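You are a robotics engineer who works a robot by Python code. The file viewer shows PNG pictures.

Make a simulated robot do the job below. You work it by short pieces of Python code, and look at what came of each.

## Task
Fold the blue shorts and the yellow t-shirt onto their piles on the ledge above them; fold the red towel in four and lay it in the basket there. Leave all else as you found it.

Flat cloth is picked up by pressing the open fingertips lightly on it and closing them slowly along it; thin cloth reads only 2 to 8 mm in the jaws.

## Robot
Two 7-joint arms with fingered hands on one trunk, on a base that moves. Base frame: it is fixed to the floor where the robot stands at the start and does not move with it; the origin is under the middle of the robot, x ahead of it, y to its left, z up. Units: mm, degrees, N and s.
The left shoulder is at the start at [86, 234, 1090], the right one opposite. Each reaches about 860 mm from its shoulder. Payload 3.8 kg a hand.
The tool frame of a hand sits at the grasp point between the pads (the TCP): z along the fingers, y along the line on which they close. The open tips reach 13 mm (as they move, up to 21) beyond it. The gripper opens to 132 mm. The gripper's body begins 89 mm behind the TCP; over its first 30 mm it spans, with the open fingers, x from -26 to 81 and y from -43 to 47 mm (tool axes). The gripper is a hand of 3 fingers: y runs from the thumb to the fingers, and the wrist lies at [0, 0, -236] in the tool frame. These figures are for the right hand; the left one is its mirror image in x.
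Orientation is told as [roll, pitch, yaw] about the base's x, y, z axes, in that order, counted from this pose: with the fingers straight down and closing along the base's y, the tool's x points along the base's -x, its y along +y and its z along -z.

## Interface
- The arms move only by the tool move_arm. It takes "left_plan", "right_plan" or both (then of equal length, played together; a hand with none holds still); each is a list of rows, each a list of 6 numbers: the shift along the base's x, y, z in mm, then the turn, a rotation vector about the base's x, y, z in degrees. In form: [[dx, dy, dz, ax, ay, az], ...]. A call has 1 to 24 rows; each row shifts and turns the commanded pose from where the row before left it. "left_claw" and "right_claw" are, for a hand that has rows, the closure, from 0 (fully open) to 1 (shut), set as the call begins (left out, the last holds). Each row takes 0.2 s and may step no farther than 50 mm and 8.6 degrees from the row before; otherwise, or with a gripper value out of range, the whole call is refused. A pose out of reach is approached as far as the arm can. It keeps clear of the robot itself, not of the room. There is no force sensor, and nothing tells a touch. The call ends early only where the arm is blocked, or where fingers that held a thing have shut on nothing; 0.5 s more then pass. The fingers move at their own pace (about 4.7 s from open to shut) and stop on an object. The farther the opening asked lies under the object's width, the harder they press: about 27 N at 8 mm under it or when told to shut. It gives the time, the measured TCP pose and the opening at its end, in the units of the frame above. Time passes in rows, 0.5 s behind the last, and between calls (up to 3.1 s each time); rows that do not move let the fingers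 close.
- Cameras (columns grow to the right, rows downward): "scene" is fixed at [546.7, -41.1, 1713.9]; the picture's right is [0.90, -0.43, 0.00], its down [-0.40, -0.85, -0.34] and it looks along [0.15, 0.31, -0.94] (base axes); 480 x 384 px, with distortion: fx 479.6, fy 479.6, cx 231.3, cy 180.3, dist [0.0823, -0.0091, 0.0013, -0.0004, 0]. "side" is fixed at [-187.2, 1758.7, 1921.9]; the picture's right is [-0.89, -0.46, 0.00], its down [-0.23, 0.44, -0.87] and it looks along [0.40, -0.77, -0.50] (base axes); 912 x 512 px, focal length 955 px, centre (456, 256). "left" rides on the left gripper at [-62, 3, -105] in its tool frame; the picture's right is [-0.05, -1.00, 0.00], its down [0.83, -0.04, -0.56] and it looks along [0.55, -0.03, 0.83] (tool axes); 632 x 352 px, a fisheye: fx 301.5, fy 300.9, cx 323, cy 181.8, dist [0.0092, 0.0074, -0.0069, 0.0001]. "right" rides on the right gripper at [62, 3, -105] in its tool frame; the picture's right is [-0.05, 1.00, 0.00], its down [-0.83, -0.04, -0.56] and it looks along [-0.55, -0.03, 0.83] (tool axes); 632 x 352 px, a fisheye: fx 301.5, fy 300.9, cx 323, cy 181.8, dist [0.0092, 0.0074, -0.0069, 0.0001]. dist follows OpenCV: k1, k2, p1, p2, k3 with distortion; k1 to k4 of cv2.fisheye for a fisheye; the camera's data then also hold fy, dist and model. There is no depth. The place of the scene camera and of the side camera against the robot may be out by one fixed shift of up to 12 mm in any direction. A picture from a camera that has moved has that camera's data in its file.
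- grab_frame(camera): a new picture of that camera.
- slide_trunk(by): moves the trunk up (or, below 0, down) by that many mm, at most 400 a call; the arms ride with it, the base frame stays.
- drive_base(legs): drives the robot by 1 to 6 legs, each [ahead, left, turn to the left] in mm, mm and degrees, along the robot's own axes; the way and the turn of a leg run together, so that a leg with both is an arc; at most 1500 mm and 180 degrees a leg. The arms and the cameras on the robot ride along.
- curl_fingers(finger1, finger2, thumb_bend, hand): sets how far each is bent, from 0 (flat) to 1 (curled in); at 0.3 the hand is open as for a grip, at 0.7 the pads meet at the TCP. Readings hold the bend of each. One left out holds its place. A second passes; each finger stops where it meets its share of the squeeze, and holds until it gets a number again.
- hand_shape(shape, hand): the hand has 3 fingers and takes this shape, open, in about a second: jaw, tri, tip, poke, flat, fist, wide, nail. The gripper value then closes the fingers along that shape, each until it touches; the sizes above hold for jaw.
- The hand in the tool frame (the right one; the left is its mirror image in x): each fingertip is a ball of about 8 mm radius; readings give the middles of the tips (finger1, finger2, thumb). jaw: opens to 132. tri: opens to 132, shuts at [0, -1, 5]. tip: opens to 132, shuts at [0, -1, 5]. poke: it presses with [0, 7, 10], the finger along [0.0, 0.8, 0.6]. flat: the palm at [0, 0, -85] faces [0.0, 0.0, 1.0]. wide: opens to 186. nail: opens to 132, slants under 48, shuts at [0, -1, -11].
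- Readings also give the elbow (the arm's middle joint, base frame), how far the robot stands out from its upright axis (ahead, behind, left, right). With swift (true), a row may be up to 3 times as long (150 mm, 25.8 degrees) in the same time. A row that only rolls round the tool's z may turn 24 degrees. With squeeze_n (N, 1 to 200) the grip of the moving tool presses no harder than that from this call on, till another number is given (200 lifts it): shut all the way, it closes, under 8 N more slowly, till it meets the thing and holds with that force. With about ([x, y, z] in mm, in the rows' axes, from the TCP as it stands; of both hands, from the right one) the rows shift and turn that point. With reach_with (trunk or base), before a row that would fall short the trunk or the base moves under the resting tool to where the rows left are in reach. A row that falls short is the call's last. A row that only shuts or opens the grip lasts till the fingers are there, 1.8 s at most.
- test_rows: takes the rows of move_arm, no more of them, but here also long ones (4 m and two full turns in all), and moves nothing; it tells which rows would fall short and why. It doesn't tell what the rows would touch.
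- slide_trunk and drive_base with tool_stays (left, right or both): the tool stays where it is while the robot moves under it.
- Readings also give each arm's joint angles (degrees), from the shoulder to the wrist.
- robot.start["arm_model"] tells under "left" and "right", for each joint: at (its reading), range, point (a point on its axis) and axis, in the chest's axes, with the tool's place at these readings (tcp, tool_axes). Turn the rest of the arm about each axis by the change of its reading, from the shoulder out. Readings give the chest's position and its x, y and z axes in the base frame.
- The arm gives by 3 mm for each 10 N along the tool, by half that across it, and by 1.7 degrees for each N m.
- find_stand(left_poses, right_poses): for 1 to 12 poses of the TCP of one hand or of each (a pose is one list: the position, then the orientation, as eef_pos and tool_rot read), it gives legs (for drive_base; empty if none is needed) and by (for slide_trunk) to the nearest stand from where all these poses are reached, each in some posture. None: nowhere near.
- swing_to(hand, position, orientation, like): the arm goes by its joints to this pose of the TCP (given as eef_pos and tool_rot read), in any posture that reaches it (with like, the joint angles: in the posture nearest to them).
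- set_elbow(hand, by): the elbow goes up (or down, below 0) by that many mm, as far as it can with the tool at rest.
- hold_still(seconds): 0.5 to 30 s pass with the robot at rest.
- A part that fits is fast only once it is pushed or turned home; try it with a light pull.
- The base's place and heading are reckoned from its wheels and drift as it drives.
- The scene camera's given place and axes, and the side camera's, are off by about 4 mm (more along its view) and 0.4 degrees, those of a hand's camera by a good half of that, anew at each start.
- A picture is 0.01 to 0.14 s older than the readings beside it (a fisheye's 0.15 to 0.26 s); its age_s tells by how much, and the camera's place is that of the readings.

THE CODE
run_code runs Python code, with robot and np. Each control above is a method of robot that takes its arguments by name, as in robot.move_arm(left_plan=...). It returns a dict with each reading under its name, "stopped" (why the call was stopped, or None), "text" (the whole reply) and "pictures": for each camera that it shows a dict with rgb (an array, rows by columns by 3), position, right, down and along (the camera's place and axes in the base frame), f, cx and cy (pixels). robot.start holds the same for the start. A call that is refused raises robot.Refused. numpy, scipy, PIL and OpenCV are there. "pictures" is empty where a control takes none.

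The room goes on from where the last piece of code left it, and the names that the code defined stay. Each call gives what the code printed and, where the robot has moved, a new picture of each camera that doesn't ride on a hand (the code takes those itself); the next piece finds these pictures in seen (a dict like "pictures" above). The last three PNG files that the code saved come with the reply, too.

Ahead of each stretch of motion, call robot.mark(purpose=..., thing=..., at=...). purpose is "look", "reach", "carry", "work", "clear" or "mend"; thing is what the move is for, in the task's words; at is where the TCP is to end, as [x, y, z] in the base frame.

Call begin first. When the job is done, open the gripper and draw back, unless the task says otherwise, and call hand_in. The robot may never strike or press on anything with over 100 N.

Request:
begin()

```text
The code runs in /workdir/runs/start0.
time_s: 0.0
left_eef_pos: [371.7, 295.1, 1008.3]
left_tool_rot: [0.4, 0.0, -0.2]
left_opening: 131.8
left_shape: jaw
left_bend: [0.3, 0.3, 0.3]
left_fingertips: [[-11.9, 74.0, 5.3], [12.5, 74.0, 5.0], [-0.1, -75.2, 3.4]]
left_joint angles: [122.8, 100.7, -70.1, 127.1, -63.2, 98.5, -33.4]
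left_elbow: [190.0, 523.8, 1188.9]
right_eef_pos: [433.2, -66.0, 1009.4]
right_tool_rot: [0.1, 0.0, -0.1]
right_opening: 131.8
right_shape: jaw
right_bend: [0.3, 0.3, 0.3]
right_fingertips: [[11.7, 73.8, 5.4], [-11.6, 74.5, 5.4], [-0.8, -75.5, 3.8]]
right_joint angles: [169.7, 50.2, -126.9, 107.1, -40.3, 65.1, 149.9]
right_elbow: [276.2, -298.0, 1351.0]
trunk travel left (down, up): [-380.0, 102.0]
robot x, y, heading: [-0.4, 0.7, -0.1]
stands out: [480.0, 280.0, 590.0, 370.0]
chest position: [39.8, -0.0, 1079.1]
chest axes: [[0.8968, 0.0, -0.4425], [0.0, 1.0, 0.0], [0.4425, 0.0, 0.8968]]
at 0 s; pictures: scene, side
```

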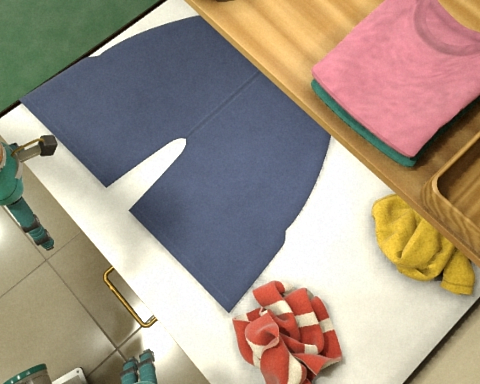

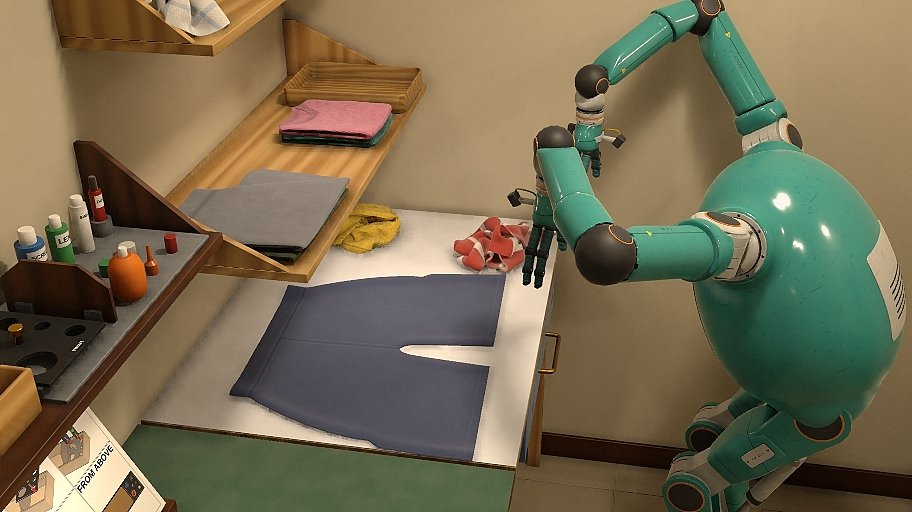

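```python
import numpy as np, cv2
from PIL import Image
print(robot.start.keys())
for k,v in robot.start['pictures'].items():
    print(k,{a:(b if a!='rgb' else b.shape) for a,b in v.items()})
def save(p,name,s=2,crop=None):
    im=p['rgb']
    if crop: im=im[crop[1]:crop[3],crop[0]:crop[2]]
    Image.fromarray(im).resize((im.shape[1]*s,im.shape[0]*s),Image.BICUBIC).save(name)
P0=robot.start['pictures']
save(P0['scene'],'scene.png',3)
save(P0['side'],'side.png',2)
L=robot.grab_frame(camera='left'); R=robot.grab_frame(camera='right')
print(L.keys())
pl=L['pictures']['left']; pr=R['pictures']['right']
print({a:(b if a!='rgb' else b.shape) for a,b in pl.items()})
Image.fromarray(np.vstack([pl['rgb'],pr['rgb']])).resize((1264,1408),Image.BICUBIC).save('hands.png')
print(robot.start['arm_model'])
```

```text
dict_keys(['stopped', 'text', 'time_s', 'left_eef_pos', 'left_tool_rot', 'left_opening', 'left_shape', 'left_bend', 'left_fingertips', 'left_joint angles', 'left_elbow', 'right_eef_pos', 'right_tool_rot', 'right_opening', 'right_shape', 'right_bend', 'right_fingertips', 'right_joint angles', 'right_elbow', 'trunk travel left (down, up)', 'robot x, y, heading', 'stands out', 'chest position', 'chest axes', 'pictures', 'arm_model'])
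scene {'position': array([ 546.7,  -41.1, 1713.9]), 'right': array([ 0.9028, -0.4302,  0.    ]), 'down': array([-0.4047, -0.8494, -0.3388]), 'along': array([ 0.1457,  0.3059, -0.9409]), 'f': 479.6, 'cx': 231.3, 'cy': 180.3, 'fy': 479.6, 'dist': array([ 0.0823, -0.0091,  0.0013, -0.0004,  0.    ]), 'model': 'radial', 'age_s': 0.092, 'rgb': (384, 480, 3)}
right {'position': array([ 371.2,  -62.1, 1114.3]), 'right': array([0.0536, 0.9986, 0.003 ]), 'down': array([ 0.8299, -0.0463,  0.5559]), 'along': array([ 0.5552, -0.0273, -0.8313]), 'f': 301.5, 'cx': 323.0, 'cy': 181.8, 'fy': 300.9, 'dist': array([ 0.0092,  0.0074, -0.0069,  0.0001]), 'model': 'fisheye', 'age_s': 0.209, 'rgb': (352, 632, 3)}
left {'position': array([ 432.9,  296.4, 1112.9]), 'right': array([ 0.0479, -0.9988, -0.0089]), 'down': array([-0.8311, -0.0448,  0.5543]), 'along': array([-0.554 , -0.0192, -0.8323]), 'f': 301.5, 'cx': 323.0, 'cy': 181.8, 'fy': 300.9, 'dist': array([ 0.0092,  0.0074, -0.0069,  0.0001]), 'model': 'fisheye', 'age_s': 0.234, 'rgb': (352, 632, 3)}
side {'position': array([-187.2, 1758.7, 1921.9]), 'right': array([-0.8878, -0.4603,  0.    ]), 'down': array([-0.2281,  0.4399, -0.8686]), 'along': array([ 0.3998, -0.7711, -0.4955]), 'f': 955.4, 'cx': 456.0, 'cy': 256.0, 'age_s': 0.078, 'rgb': (512, 912, 3)}
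dict_keys(['stopped', 'text', 'taken', 'pictures'])
{'position': array([ 432.9,  296.4, 1112.9]), 'right': array([ 0.0479, -0.9988, -0.0089]), 'down': array([-0.8311, -0.0448,  0.5543]), 'along': array([-0.554 , -0.0192, -0.8323]), 'f': 301.5, 'cx': 323.0, 'cy': 181.8, 'fy': 300.9, 'dist': array([ 0.0092,  0.0074, -0.0069,  0.0001]), 'model': 'fisheye', 'age_s': 0.234, 'rgb': (352, 632, 3)}
{'left': {'at': [122.76, 100.72, -70.13, 127.07, -63.22, 98.48, -33.41], 'range': [[-66.0, 170.0], [-23.0, 147.0], [-147.0, 147.0], [2.0, 144.0], [-164.0, 164.0], [-115.0, 115.0], [-172.0, 172.0]], 'point': [[20.0, 173.9, 0.0], [37.2, 233.6, 30.0], [46.3, 323.7, 64.1], [85.5, 523.9, 164.9], [138.8, 461.0, 221.0], [224.4, 293.3, 295.1], [248.8, 293.7, 245.8]], 'axis': [[0.0, -0.9553, -0.2955], [-0.5411, -0.2485, 0.8034], [-0.0948, -0.9312, -0.3519], [0.7929, 0.1431, -0.5923], [-0.4232, 0.8288, -0.3662], [0.7487, 0.5475, 0.3738], [-0.4423, -0.0074, 0.8968]], 'slides': [False, False, False, False, False, False, False], 'tcp': [329.0, 295.0, 83.2], 'tool_axes': [[-0.8969, 0.0038, -0.4423], [0.0002, 1.0, 0.0083], [0.4423, 0.0074, -0.8968]]}, 'right': {'at': [169.69, 50.22, -126.91, 107.11, -40.28, 65.06, 149.88], 'range': [[-66.0, 170.0], [-23.0, 147.0], [-147.0, 147.0], [2.0, 144.0], [-164.0, 164.0], [-115.0, 115.0], [-172.0, 172.0]], 'point': [[20.0, -173.9, 0.0], [23.7, -231.0, 38.7], [38.2, -257.7, 130.5], [91.8, -298.5, 347.9], [158.5, -225.3, 359.0], [279.0, -66.5, 323.5], [303.3, -66.4, 274.2]], 'axis': [[0.0, -0.9553, 0.2955], [0.9839, -0.0529, -0.171], [0.15, -0.277, 0.9491], [-0.7281, 0.6185, 0.2956], [0.5951, 0.7843, -0.1751], [-0.7753, 0.5031, -0.3817], [0.4425, 0.0016, -0.8967]], 'slides': [False, False, False, False, False, False, False], 'tcp': [383.6, -66.2, 111.6], 'tool_axes':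 [[-0.8967, 0.0016, -0.4425], [0.0007, 1.0, 0.0021], [0.4425, 0.0016, -0.8967]]}}
at 0 s; pictures: scene.png, side.png, hands.png
```

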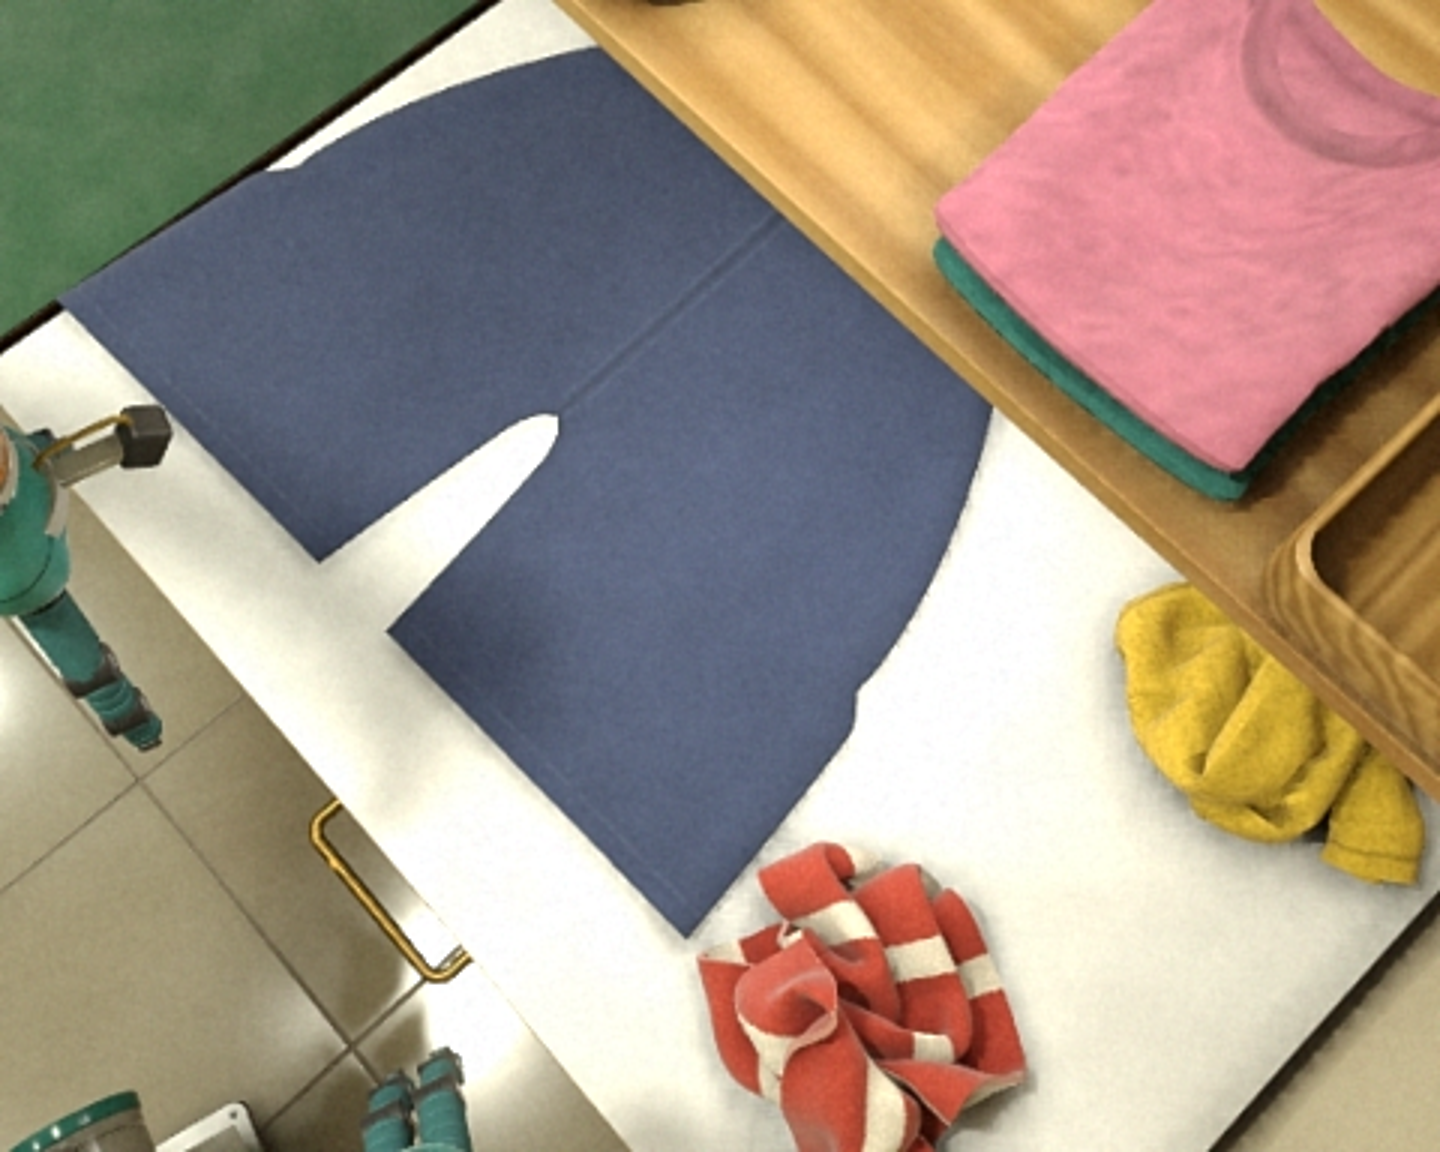

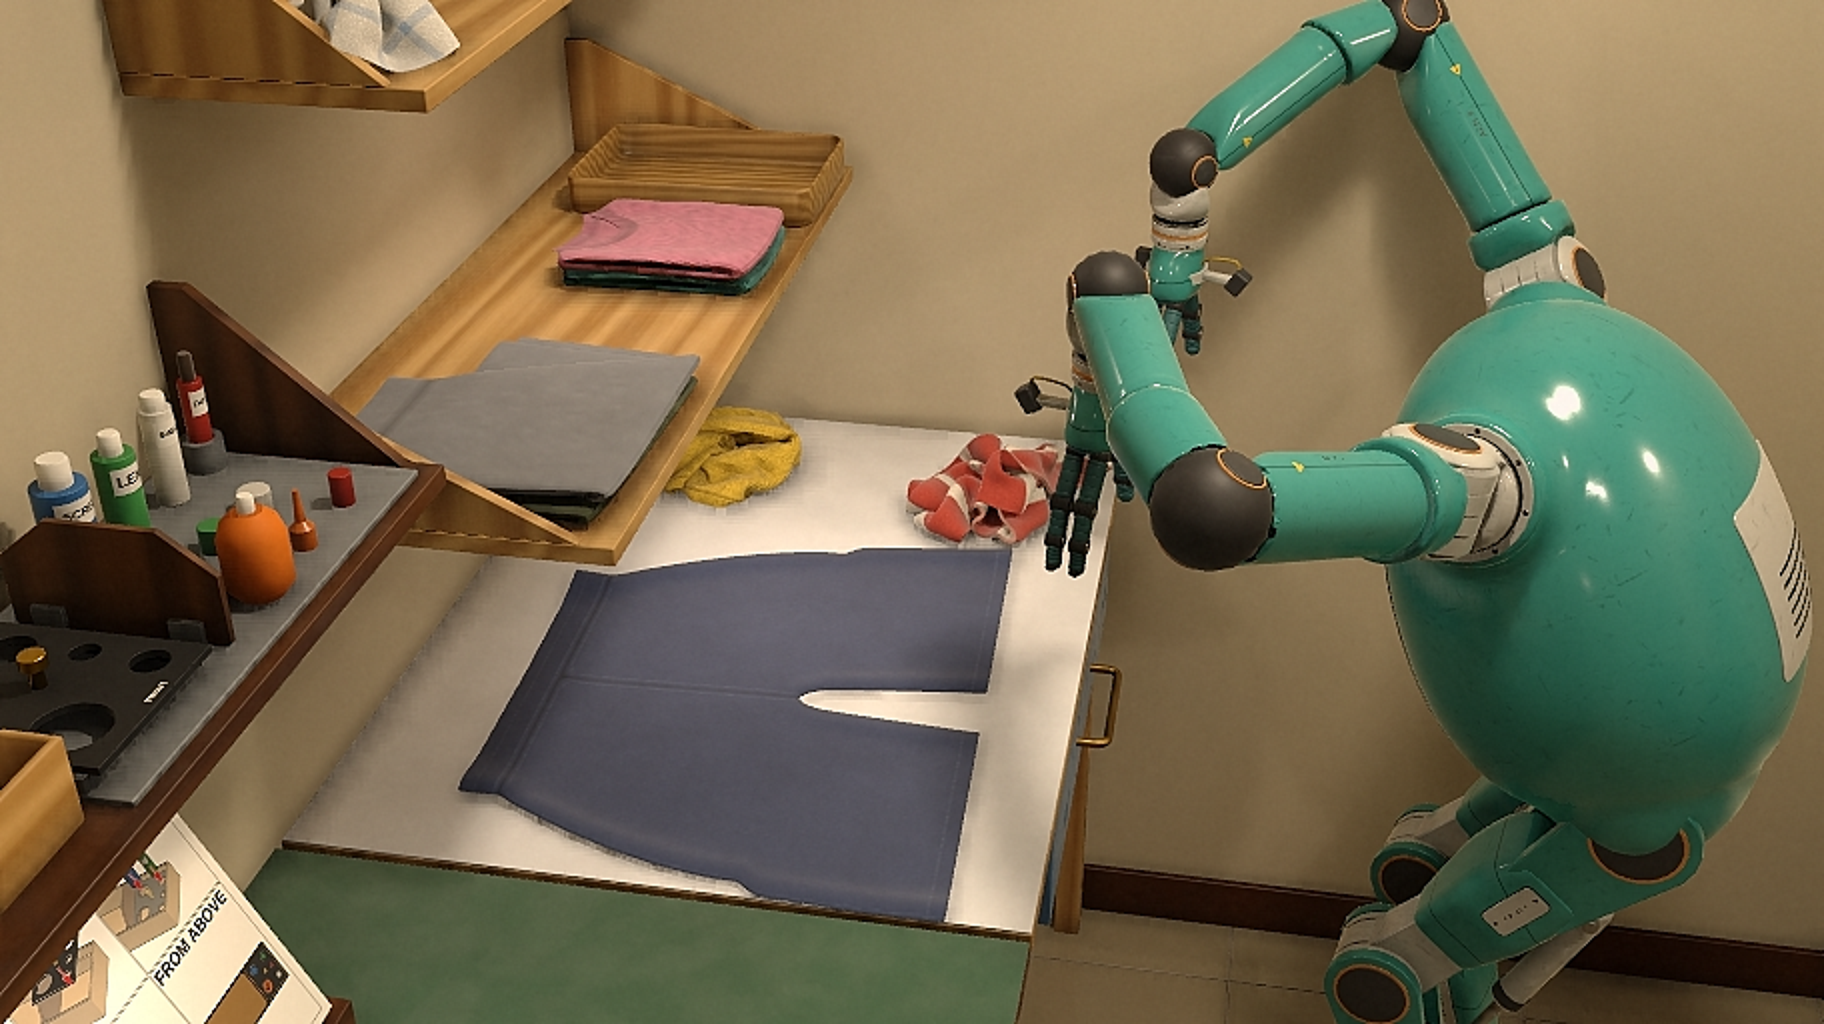

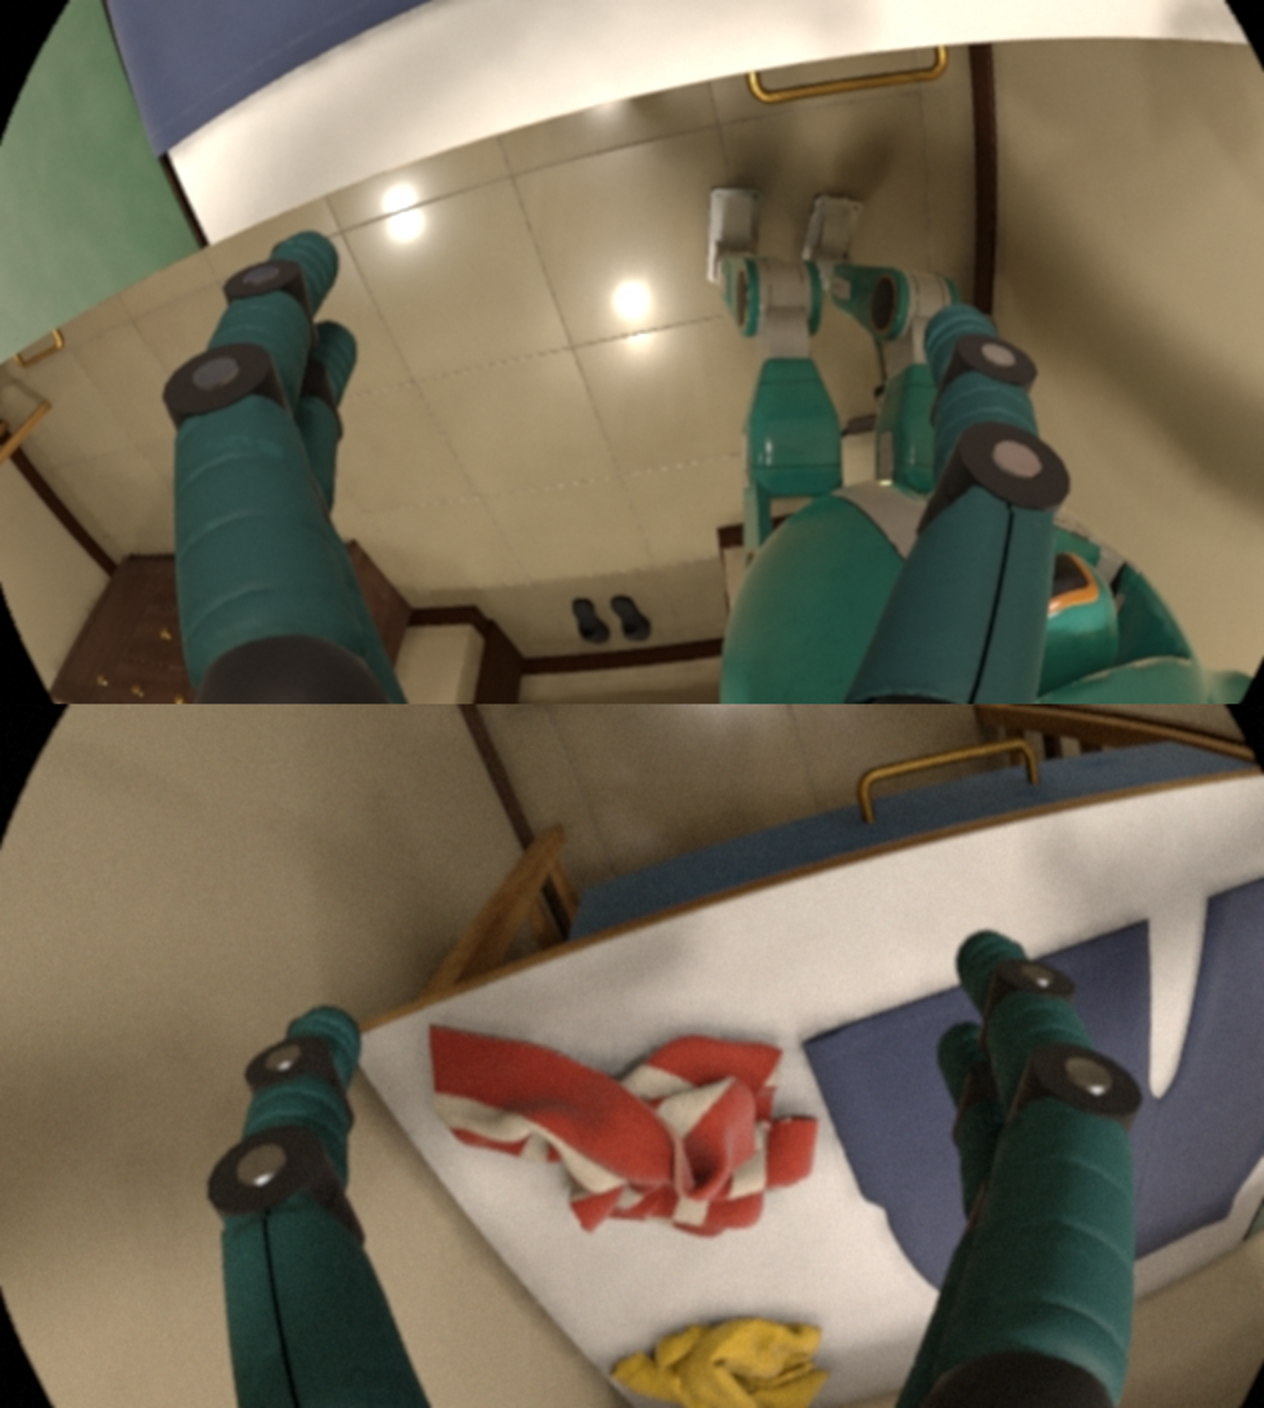

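```python
def ray(p,u,v):
    f=p['f']; fy=p.get('fy',f)
    K=np.array([[f,0,p['cx']],[0,fy,p['cy']],[0,0,1.]])
    pt=np.array([[[u,v]]],float)
    m=p.get('model')
    if m=='fisheye':
        x=(u-p['cx'])/f; y=(v-p['cy'])/fy; rd=np.hypot(x,y); k=p['dist']; th=rd
        for _ in range(20):
            th=rd/(1+k[0]*th**2+k[1]*th**4+k[2]*th**6+k[3]*th**8)
        s=np.sin(th)/max(rd,1e-9); d=np.array([x*s,y*s,np.cos(th)])
    elif m=='radial':
        q=cv2.undistortPoints(pt,K,np.array(p['dist'],float))[0,0]; d=np.array([q[0],q[1],1])
    else:
        d=np.array([(u-p['cx'])/f,(v-p['cy'])/fy,1])
    w=d[0]*np.array(p['right'])+d[1]*np.array(p['down'])+d[2]*np.array(p['along'])
    return np.array(p['position'],float),w/np.linalg.norm(w)
def proj(p,X):
    X=np.asarray(X,float); sh=X.shape; X=X.reshape(-1,3)-np.array(p['position'])
    x=X@np.array(p['right']); y=X@np.array(p['down']); z=X@np.array(p['along'])
    f=p['f']; fy=p.get('fy',f); m=p.get('model')
    if m=='fisheye':
        r=np.hypot(x,y); th=np.arctan2(r,z); k=p['dist']
        td=th*(1+k[0]*th**2+k[1]*th**4+k[2]*th**6+k[3]*th**8)
        a=x/np.maximum(r,1e-9)*td; b=y/np.maximum(r,1e-9)*td
    else:
        a=x/z; b=y/z
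        if m=='radial':
            k1,k2,p1,p2,k3=p['dist']; r2=a*a+b*b; g=1+k1*r2+k2*r2*r2+k3*r2**3
            a,b=a*g+2*p1*a*b+p2*(r2+2*a*a), b*g+p1*(r2+2*b*b)+2*p2*a*b
    return np.stack([a*f+p['cx'],b*fy+p['cy']],-1).reshape(sh[:-1]+(2,))
def onz(p,u,v,z):
    o,d=ray(p,u,v); return o+d*(z-o[2])/d[2]
def tri(*obs):
    A=np.zeros((3,3)); b=np.zeros(3); rs=[]
    for p,u,v in obs:
        o,d=ray(p,u,v); M=np.eye(3)-np.outer(d,d); A+=M; b+=M@o; rs.append((o,d))
    X=np.linalg.solve(A,b)
    return X.round(1),[round(float(np.linalg.norm(np.cross(X-o,d))),1) for o,d in rs]
np.set_printoptions(suppress=True,precision=1,linewidth=160)
S=P0['scene']; D=P0['side']
def s3(u,v): return (S,(u+.5)/3-.5,(v+.5)/3-.5)
def d2(u,v): return (D,(u+.5)/2-.5,(v+.5)/2-.5)
def r2(u,v): return (pr,(u+.5)/2-.5,(v-704+.5)/2-.5)
def l2(u,v): return (pl,(u+.5)/2-.5,(v+.5)/2-.5)
print('hem R outer',tri(s3(688,938),d2(1012,549)),tri(s3(688,938),r2(803,1043)),tri(s3(688,938),d2(1012,549),r2(803,1043)))
print('hem R inner',tri(s3(386,631),d2(987,693)),tri(s3(386,631),r2(1148,920)))
print('hem L inner',tri(s3(320,562),d2(979,733)),tri(s3(320,562),r2(1208,898)))
print('hem L outer',tri(s3(58,300),d2(946,922)),tri(s3(58,300),l2(157,157)))
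print('crotch',tri(s3(557,416),d2(799,699)),tri(s3(557,416),r2(1160,1098)))
print('pink front right',tri(s3(1238,472),d2(783,210)))
print('pink front left',tri(s3(936,212),d2(742,270)))
print('green front left',tri(s3(934,255),d2(748,292)))
```

```text
hem R outer (array([577.4,  27.6, 795.7]), [3.6, 3.6]) (array([573.8,  27.7, 790.7]), [1.1, 1.1]) (array([575.9,  27.8, 793.8]), [2.3, 5.4, 3.7])
hem R inner (array([481.7, 292.6, 790.2]), [4.7, 4.7]) (array([478.7, 289.1, 792.6]), [1.3, 1.3])
hem L inner (array([459.4, 357.4, 789.4]), [4.8, 4.8]) (array([456.1, 353.7, 792.8]), [0.8, 0.8])
hem L outer (array([363.8, 621.6, 791.7]), [5.2, 5.2]) (array([367.4, 604.8, 811. ]), [4.3, 4.3])
crotch (array([647.7, 389.3, 788.2]), [5.2, 5.2]) (array([643.1, 384.2, 792.7]), [0.9, 0.9])
pink front right (array([ 844.4,   69.2, 1173.4]), [3.7, 3.7])
pink front left (array([ 795.9,  230.5, 1170.9]), [4.8, 4.8])
green front left (array([ 795.2,  223.6, 1144.9]), [3.8, 3.8])
at 0 s; pictures: none, as the robot has not moved
```

```python
ZT=792
def oz(o,z=ZT): return onz(*o,z).round(1)
print('front edge scene',oz(s3(0,410)),oz(s3(340,795)),oz(s3(630,1150)))
print('left edge scene',oz(s3(0,352)),oz(s3(500,2)))
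print('right edge scene',oz(s3(1210,1150)),oz(s3(1438,895)))
print('side corners',oz(d2(1030,932)),oz(d2(283,841)),oz(d2(1108,540)),oz(d2(1060,438)),oz(d2(800,420)),oz(d2(487,558)))
print('right cam corner',oz(r2(358,1040)),oz(r2(1262,775)),oz(r2(615,1385)))
print('left cam corner',oz(l2(208,245)),oz(l2(700,78)),oz(l2(1240,42)))
print('waist',oz(d2(460,790)),oz(d2(577,571)))
# ledge edge: intersect scene rays with side plane
def plane_from(o1,o2):
    a,d1=ray(*o1); _,dd=ray(*o2); n=np.cross(d1,dd); return a,n/np.linalg.norm(n)
def onplane(o,pl_):
    a,n=pl_; c,d=ray(*o); return (c+d*((a-c)@n)/(d@n)).round(1)
pe=plane_from(s3(570,0),s3(1440,775))
print('ledge front top', onplane(d2(613,550),pe), onplane(d2(852,167),pe))
```

```text
front edge scene [297.9 552.8 792. ] [412.3 201.4 792. ] [493.2 -65.3 792. ]
left edge scene [310.9 596.1 792. ] [744.7 726.4 792. ]
right edge scene [ 798.  -207.3  792. ] [1001.4 -143.9  792. ]
side corners [298.8 601.4 792. ] [957.1 805.8 792. ] [492.7 -47.1 792. ] [ 645.4 -257.6  792. ] [ 966.8 -148.2  792. ] [1108.8  318.1  792. ]
right cam corner [ 553.  -264.9  792. ] [350.9 395.8 792. ] [1025.3 -132.7  792. ]
left cam corner [301.1 593.2 792. ] [398. 270. 792.] [ 509.4 -108.2  792. ]
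waist [861.4 671.4 792. ] [1000.3  294.   792. ]
ledge front top [ 420.   974.4 1339.6] [ 791.5   14.5 1215.9]
at 0 s; pictures: none, as the robot has not moved
```

```python
TH=np.radians(17.2); EU=np.array([np.cos(TH),np.sin(TH),0]); EV=np.array([-np.sin(TH),np.cos(TH),0]); EZ=np.array([0,0,1.])
RT=np.stack([EU,EV,EZ],1)
def T2B(p): return np.asarray(p,float)@RT.T
def B2T(p): return np.asarray(p,float)@RT
def ortho(p,z,ur=(400,1200),vr=(-500,550),s=1.2,grid=True):
    H=int((ur[1]-ur[0])*s); W=int((vr[1]-vr[0])*s)
    uu=ur[1]-(np.arange(H)+.5)/s; vv=vr[1]-(np.arange(W)+.5)/s
    U,V=np.meshgrid(uu,vv,indexing='ij')
    X=T2B(np.stack([U,V,np.full_like(U,z)],-1))
    q=proj(p,X).astype(np.float32)
    im=cv2.remap(p['rgb'],q[...,0],q[...,1],cv2.INTER_CUBIC)
    im=np.ascontiguousarray(im)
    if grid:
        ov=im.copy()
        for u in range(int(np.ceil(ur[0]/100)*100),ur[1]+1,100):
            y=int((ur[1]-u)*s); cv2.line(ov,(0,y),(W,y),(0,255,255),1)
        for v in range(int(np.ceil(vr[0]/100)*100),vr[1]+1,100):
            x=int((vr[1]-v)*s); cv2.line(ov,(x,0),(x,H),(0,255,255),1)
        im=cv2.addWeighted(im,.7,ov,.3,0)
        for u in range(int(np.ceil(ur[0]/100)*100),ur[1]+1,100):
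            y=int((ur[1]-u)*s); cv2.putText(im,str(u),(2,y-2),0,.45,(255,0,255),1)
        for v in range(int(np.ceil(vr[0]/100)*100),vr[1]+1,100):
            x=int((vr[1]-v)*s); cv2.putText(im,str(v),(x+2,12),0,.45,(255,0,255),1)
    return im
def sv(im,n): Image.fromarray(im).save(n)
sv(ortho(S,ZT),'o1.png'); sv(ortho(D,ZT),'o2.png')
# ledge height: edge is along v at const u,z
for nm,o in [('s',s3(570,0)),('s',s3(1440,775)),('d',d2(613,550)),('d',d2(852,167))]:
    print(nm,[B2T(onz(*o,z)).round(0) for z in (1100,1120,1140)])
Image.fromarray(D['rgb'][0:300,20:440]).resize((1680,1200),Image.BICUBIC).save('ledge.png')
```

```text
s [array([ 815.,  225., 1100.]), array([ 805.,  211., 1120.]), array([ 795.,  197., 1140.])]
s [array([ 820., -327., 1100.]), array([ 809., -323., 1120.]), array([ 799., -318., 1140.])]
d [array([ 833.,  424., 1100.]), array([ 821.,  456., 1120.]), array([ 809.,  488., 1140.])]
d [array([ 829., -541., 1100.]), array([ 817., -486., 1120.]), array([ 805., -430., 1140.])]
at 0 s; pictures: o1.png, o2.png, ledge.png
```

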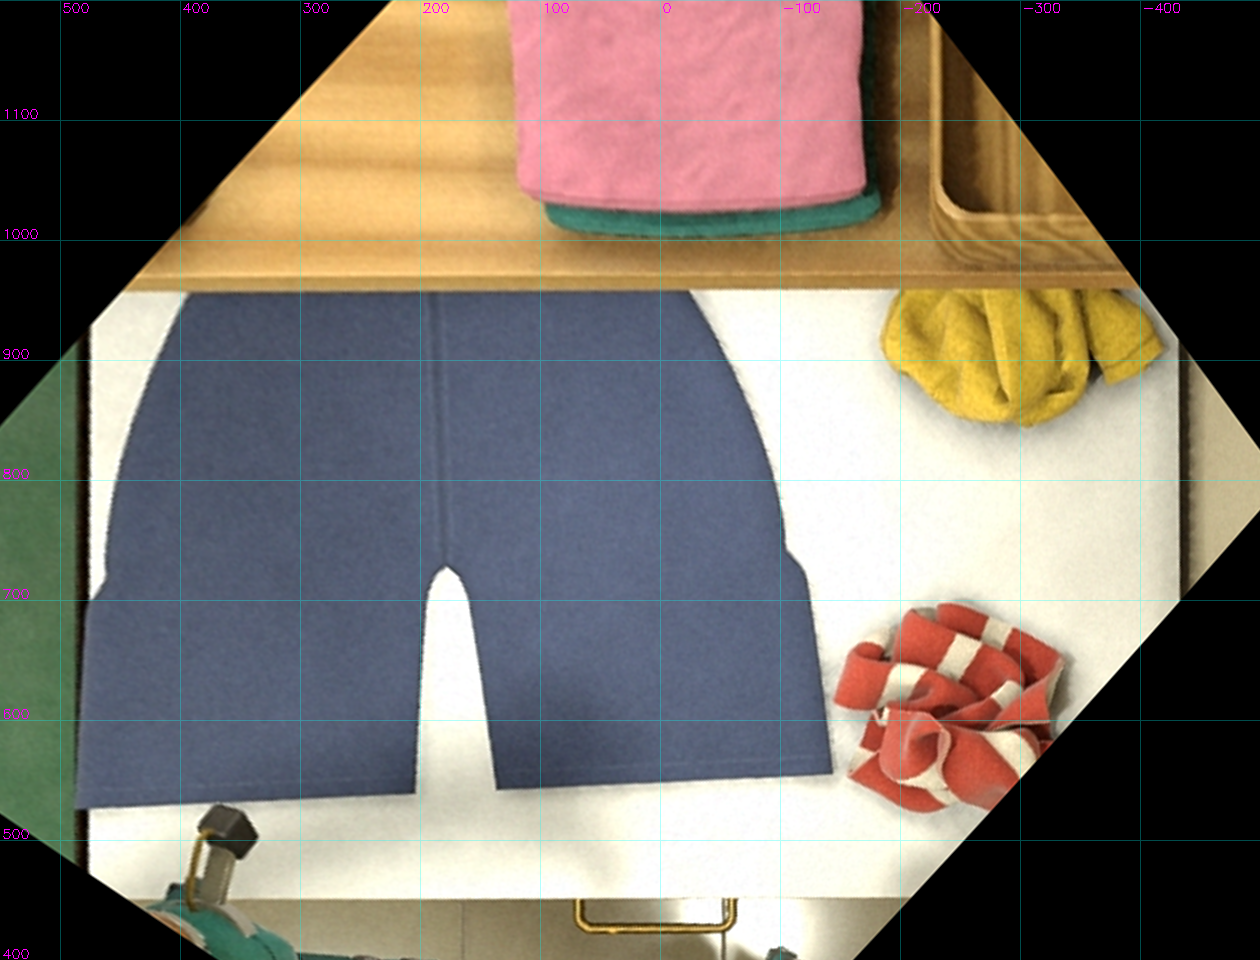

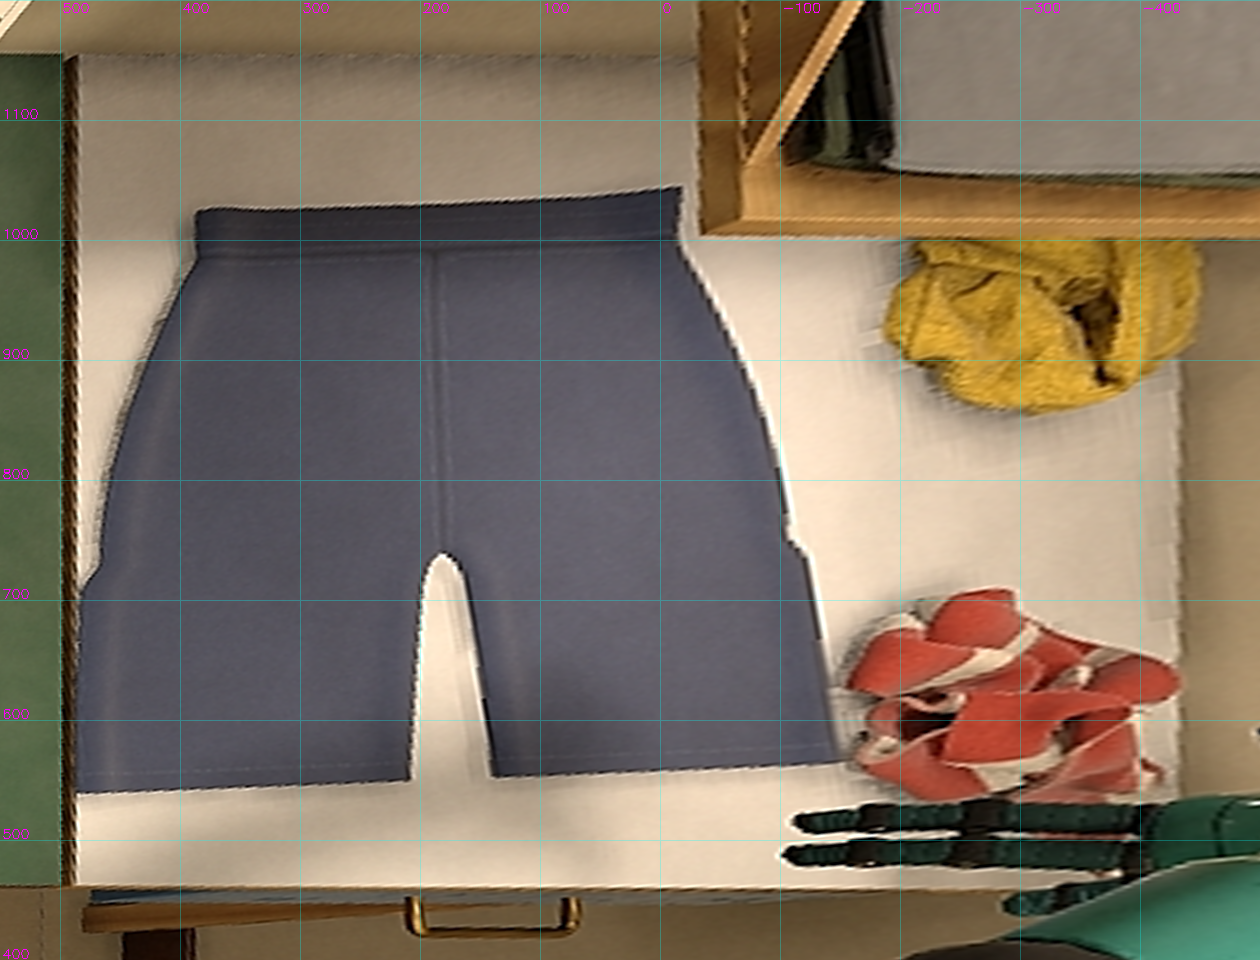

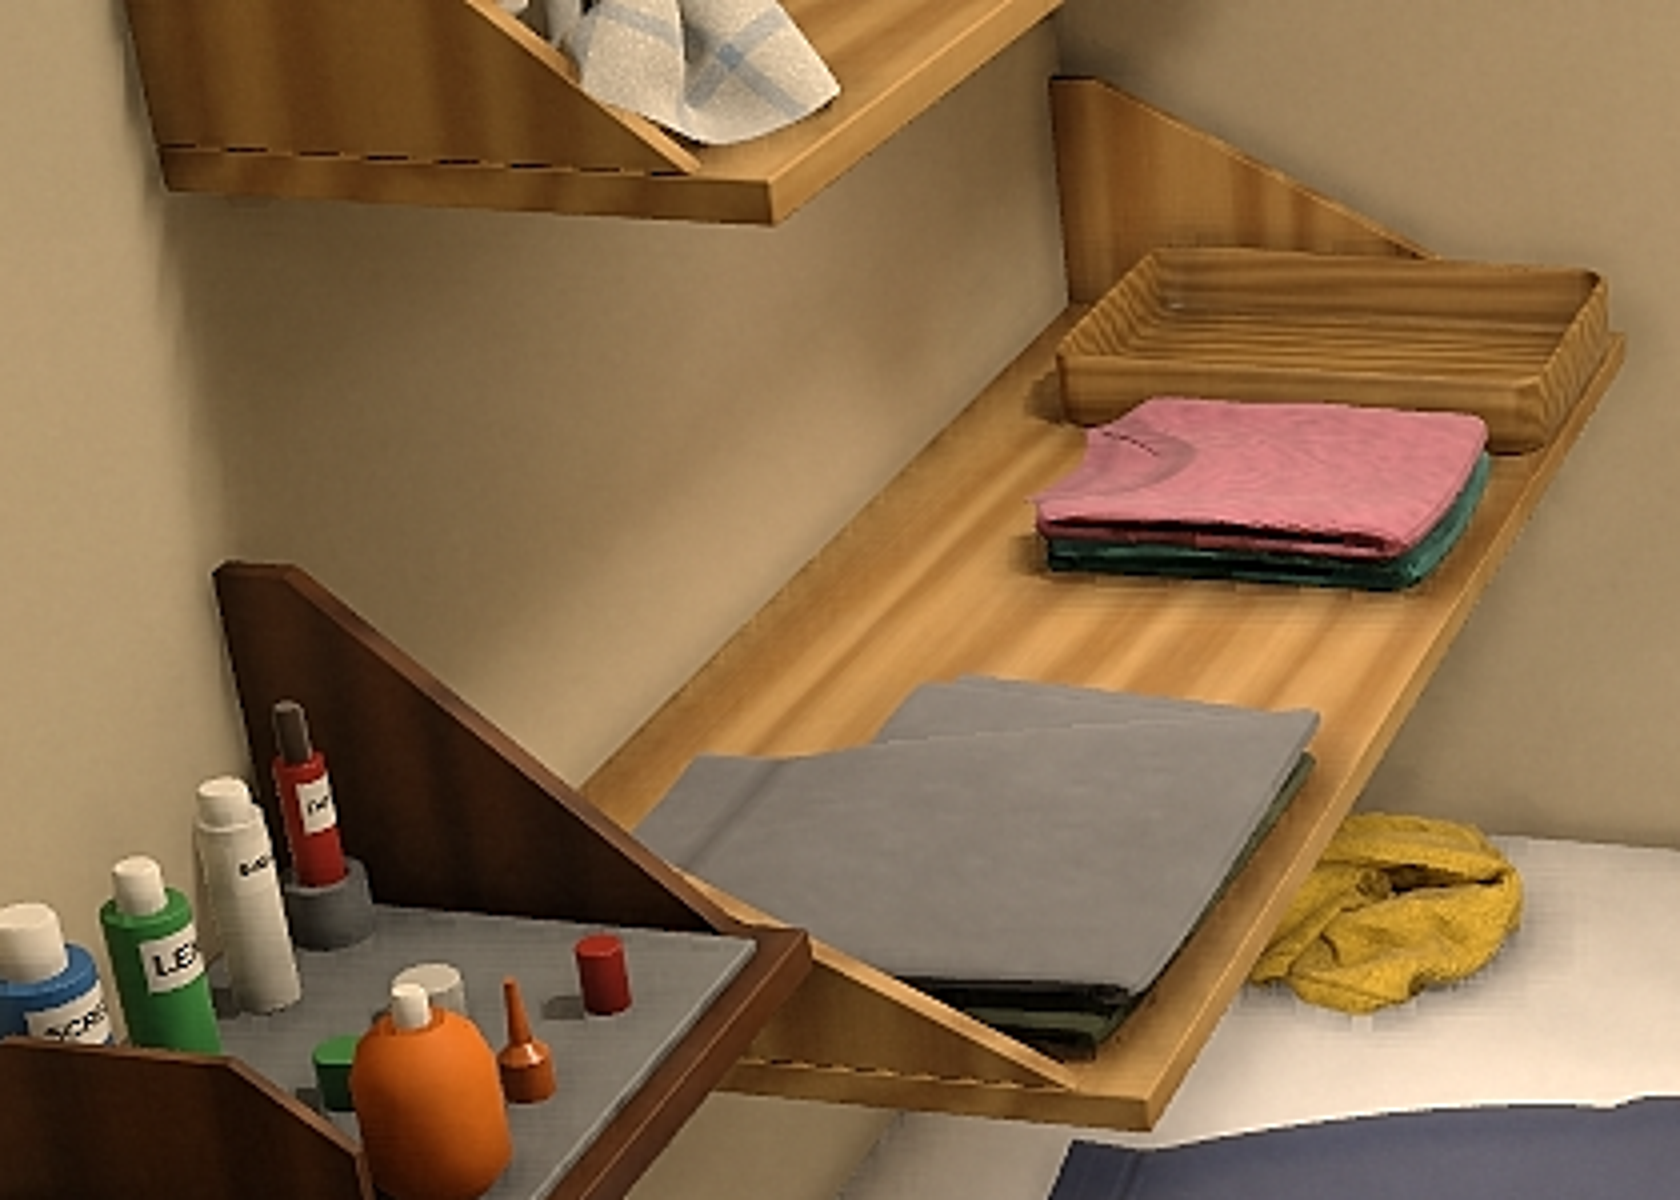

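```python
sv(ortho(S,1172,ur=(750,1200),s=1.5),'o1.png'); sv(ortho(D,1172,ur=(750,1200),s=1.5),'o2.png')
def d4(u,v): return (D,(u+.5)/4-.5+20,(v+.5)/4-.5)
def onv(o,v):
    c,d=ray(*o); c=B2T(c); d=B2T(d); return (c+d*(v-c[1])/d[1]).round(0)
def onu(o,u):
    c,d=ray(*o); c=B2T(c); d=B2T(d); return (c+d*(u-c[0])/d[0]).round(0)
print('ledge corner top/bot',onv(d4(1148,1098),486),onv(d4(1150,1130),486))
print('upper shelf top/bot',onv(d4(770,182),486),onv(d4(773,225),486), 'wall end', onu(d4(168,190),1158))
print('left bracket tip',onv(d4(1078,1087),486))
print('right bracket',onv(d4(1052,78),-420),onv(d4(1095,80),-420),onv(d4(1070,303),-420))
print('basket rim FL',tri(s3(1305,545),d4(1535,385)))
for nm,o in [('FL',d4(1535,385)),('FR',d4(1603,272)),('BR',d4(1155,248)),('BL',d4(1056,355))]:
    print(nm,[B2T(onz(*o,z)).round(0) for z in (1180,1195)])
print('brown shelf', onu(d4(218,568),1158), [B2T(onz(*d4(808,930),z)).round(0) for z in (1200,1250,1300)])
```

```text
ledge corner top/bot [ 809.  486. 1140.] [ 809.  486. 1125.]
upper shelf top/bot [ 919.  486. 1508.] [ 920.  486. 1492.] wall end [1158.  483. 1491.]
left bracket tip [ 838.  486. 1142.]
right bracket [1150. -420. 1282.] [1124. -420. 1282.] [1152. -420. 1142.]
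basket rim FL (array([ 840.9,   28.9, 1183.3]), [0.2, 0.2])
FL [array([ 814., -230., 1180.]), array([ 804., -190., 1195.])]
FR [array([ 817., -425., 1180.]), array([ 807., -382., 1195.])]
BR [array([1095., -421., 1180.]), array([1080., -378., 1195.])]
BL [array([1091., -229., 1180.]), array([1076., -189., 1195.])]
brown shelf [1158.  502. 1349.] [array([ 947.,  481., 1200.]), array([ 905.,  567., 1250.]), array([ 863.,  654., 1300.])]
at 0 s; pictures: o1.png, o2.png
```

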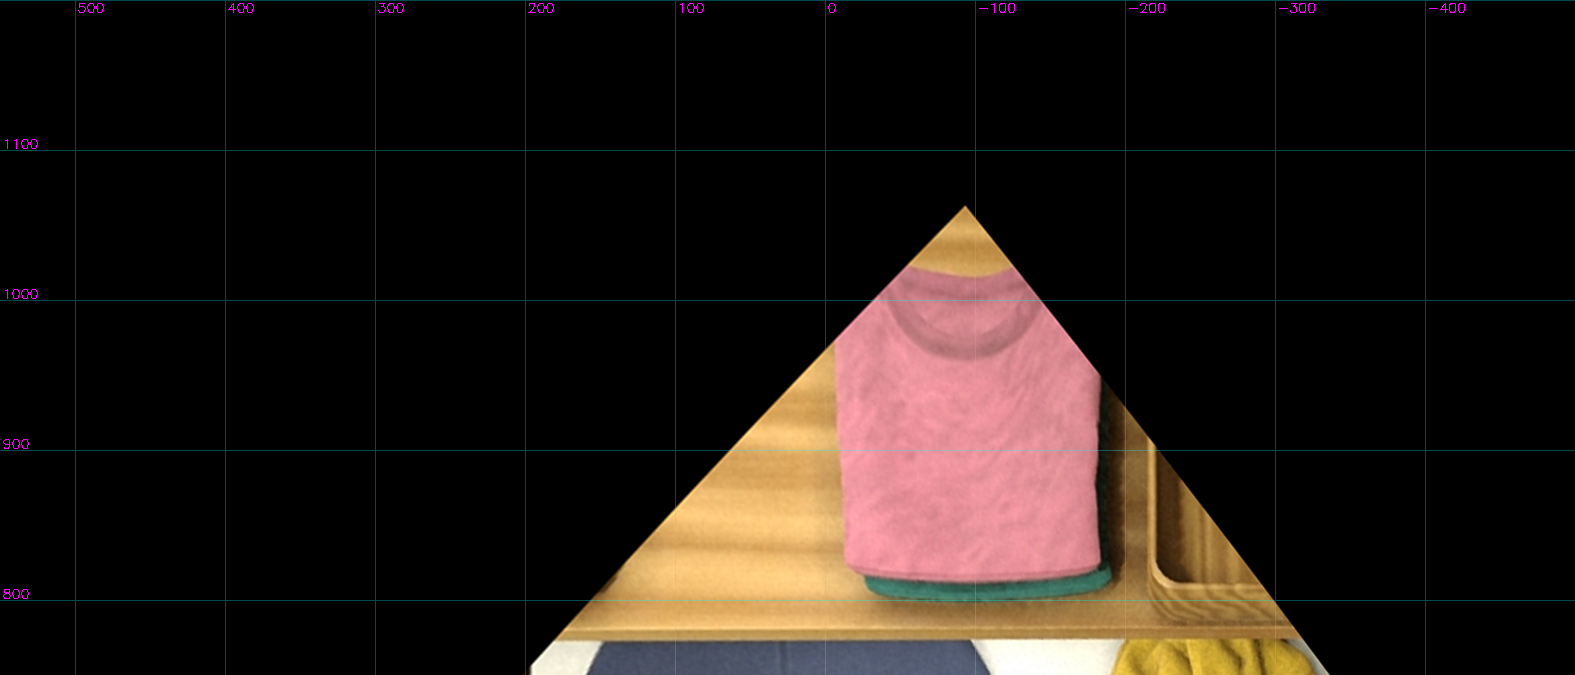

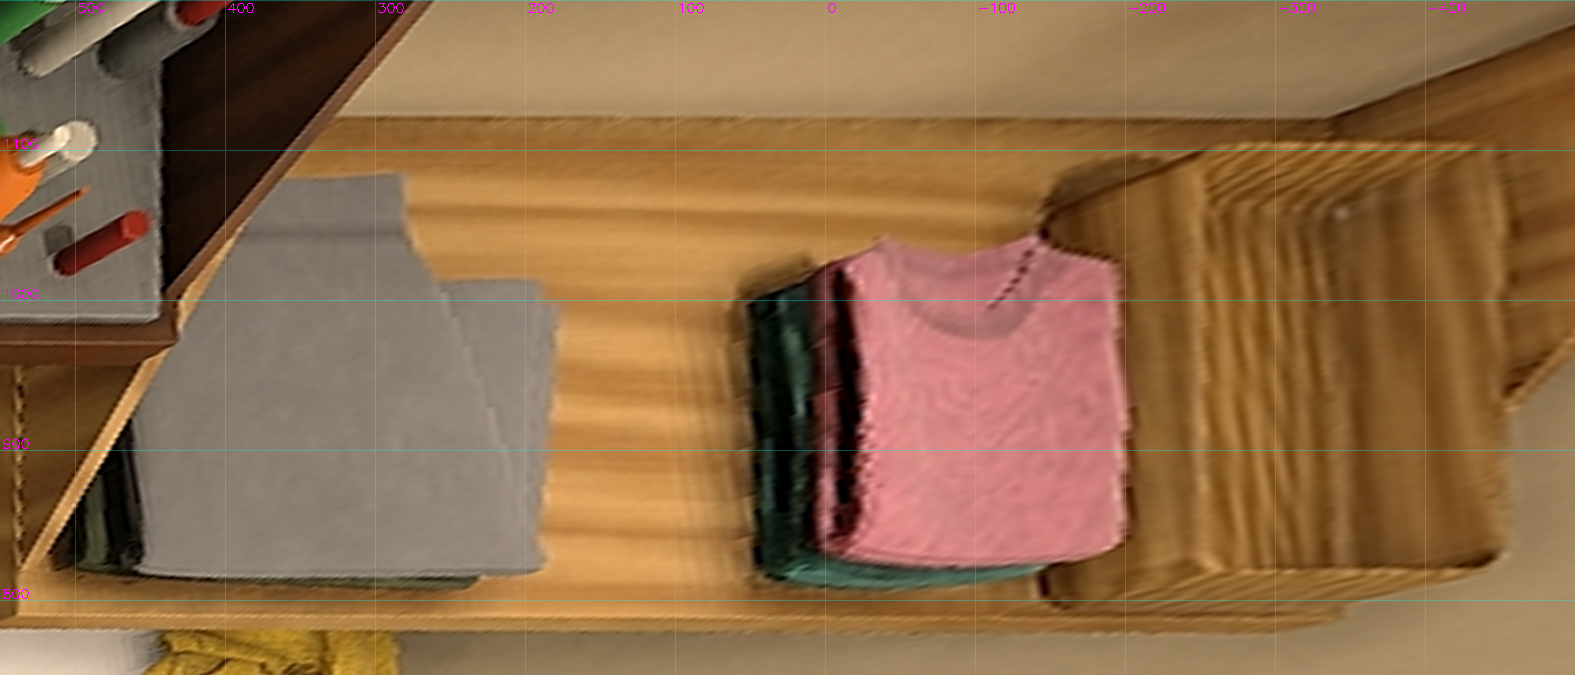

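```python
from scipy.spatial.transform import Rotation as Rot
def ony(o,y):
    c,d=ray(*o); return (c+d*(y-c[1])/d[1]).round(0)
print('knee L',[ony(d2(1328,985),y) for y in (100,150,200)])
print('knee R',[ony(d2(1372,870),y) for y in (-100,-150,-200)])
print('chest front',[ony(d2(1388,570),y) for y in (0,60)],[ony(d2(1425,710),y) for y in (0,60)])
print('feet',oz(l2(735,190),20),oz(l2(835,198),20))
print('handle',B2T(tri(s3(315,830),d2(1112,742))[0]),B2T(tri(s3(437,980),d2(1118,670))[0]))
R0=np.diag([-1.,1,-1])
def rpy2R(r): return Rot.from_euler('xyz',r,degrees=True).as_matrix()@R0
def R2rpy(R): return Rot.from_matrix(R@R0.T).as_euler('xyz',degrees=True)
def Rz(a): return Rot.from_euler('z',a,degrees=True).as_matrix()
def Ry(a): return Rot.from_euler('y',a,degrees=True).as_matrix()
def Rx(a): return Rot.from_euler('x',a,degrees=True).as_matrix()
def pose(pT,RTb): return list(map(float,T2B(pT)))+list(map(float,R2rpy(RT@RTb)))
r=robot.test_rows(right_plan=[[150,0,-100,0,-30,0]]); print(r)
Rf=Ry(-95)@Rz(90)@R0
r=robot.find_stand(left_poses=[pose([1065,420,1425],Ry(-95)@Rz(-90)@R0)],right_poses=[pose([1065,220,1425],Rf)]); print(r)
r=robot.find_stand(right_poses=[pose([1000,360,800],Ry(-40)@R0),pose([1010,10,810],Ry(-40)@R0)],left_poses=[pose([560,450,805],R0),pose([585,-105,815],R0)]); print(r)
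```

```text
knee L [array([140., 100., 377.]), array([130., 150., 423.]), array([120., 200., 470.])]
knee R [array([ 147., -100.,  392.]), array([ 156., -150.,  351.]), array([ 165., -200.,  310.])]
chest front [array([160.,   0., 870.]), array([148.,  60., 906.])] [array([ 99.,  -0., 710.]), array([ 89.,  60., 751.])]
feet [107.4 124.1  20. ] [109.7 -73.   20. ]
handle [422.3  87.5 708.9] [424.7 -45.7 710.9]
{'stopped': None, 'text': 'every row is in reach\nright fingertips at the last pose, as now bent (base frame): [[575.0, 8.0, 899.0], [596.0, 8.0, 911.0], [585.0, -141.0, 906.0]]', 'every row is in reach': '', 'right fingertips at the last pose, as now bent (base frame)': [[575.0, 8.0, 899.0], [596.0, 8.0, 911.0], [585.0, -141.0, 906.0]], 'pictures': {}}
{'stopped': None, 'text': 'legs: [[300.0, 225.0, 0.0], [0.0, 0.0, 30.0]]\nby: 0.0', 'legs': [[300.0, 225.0, 0.0], [0.0, 0.0, 30.0]], 'by': 0.0, 'pictures': {}}
{'stopped': None, 'text': 'legs: None\nby: None', 'legs': None, 'by': None, 'pictures': {}}
at 0 s; pictures: scene, side
```

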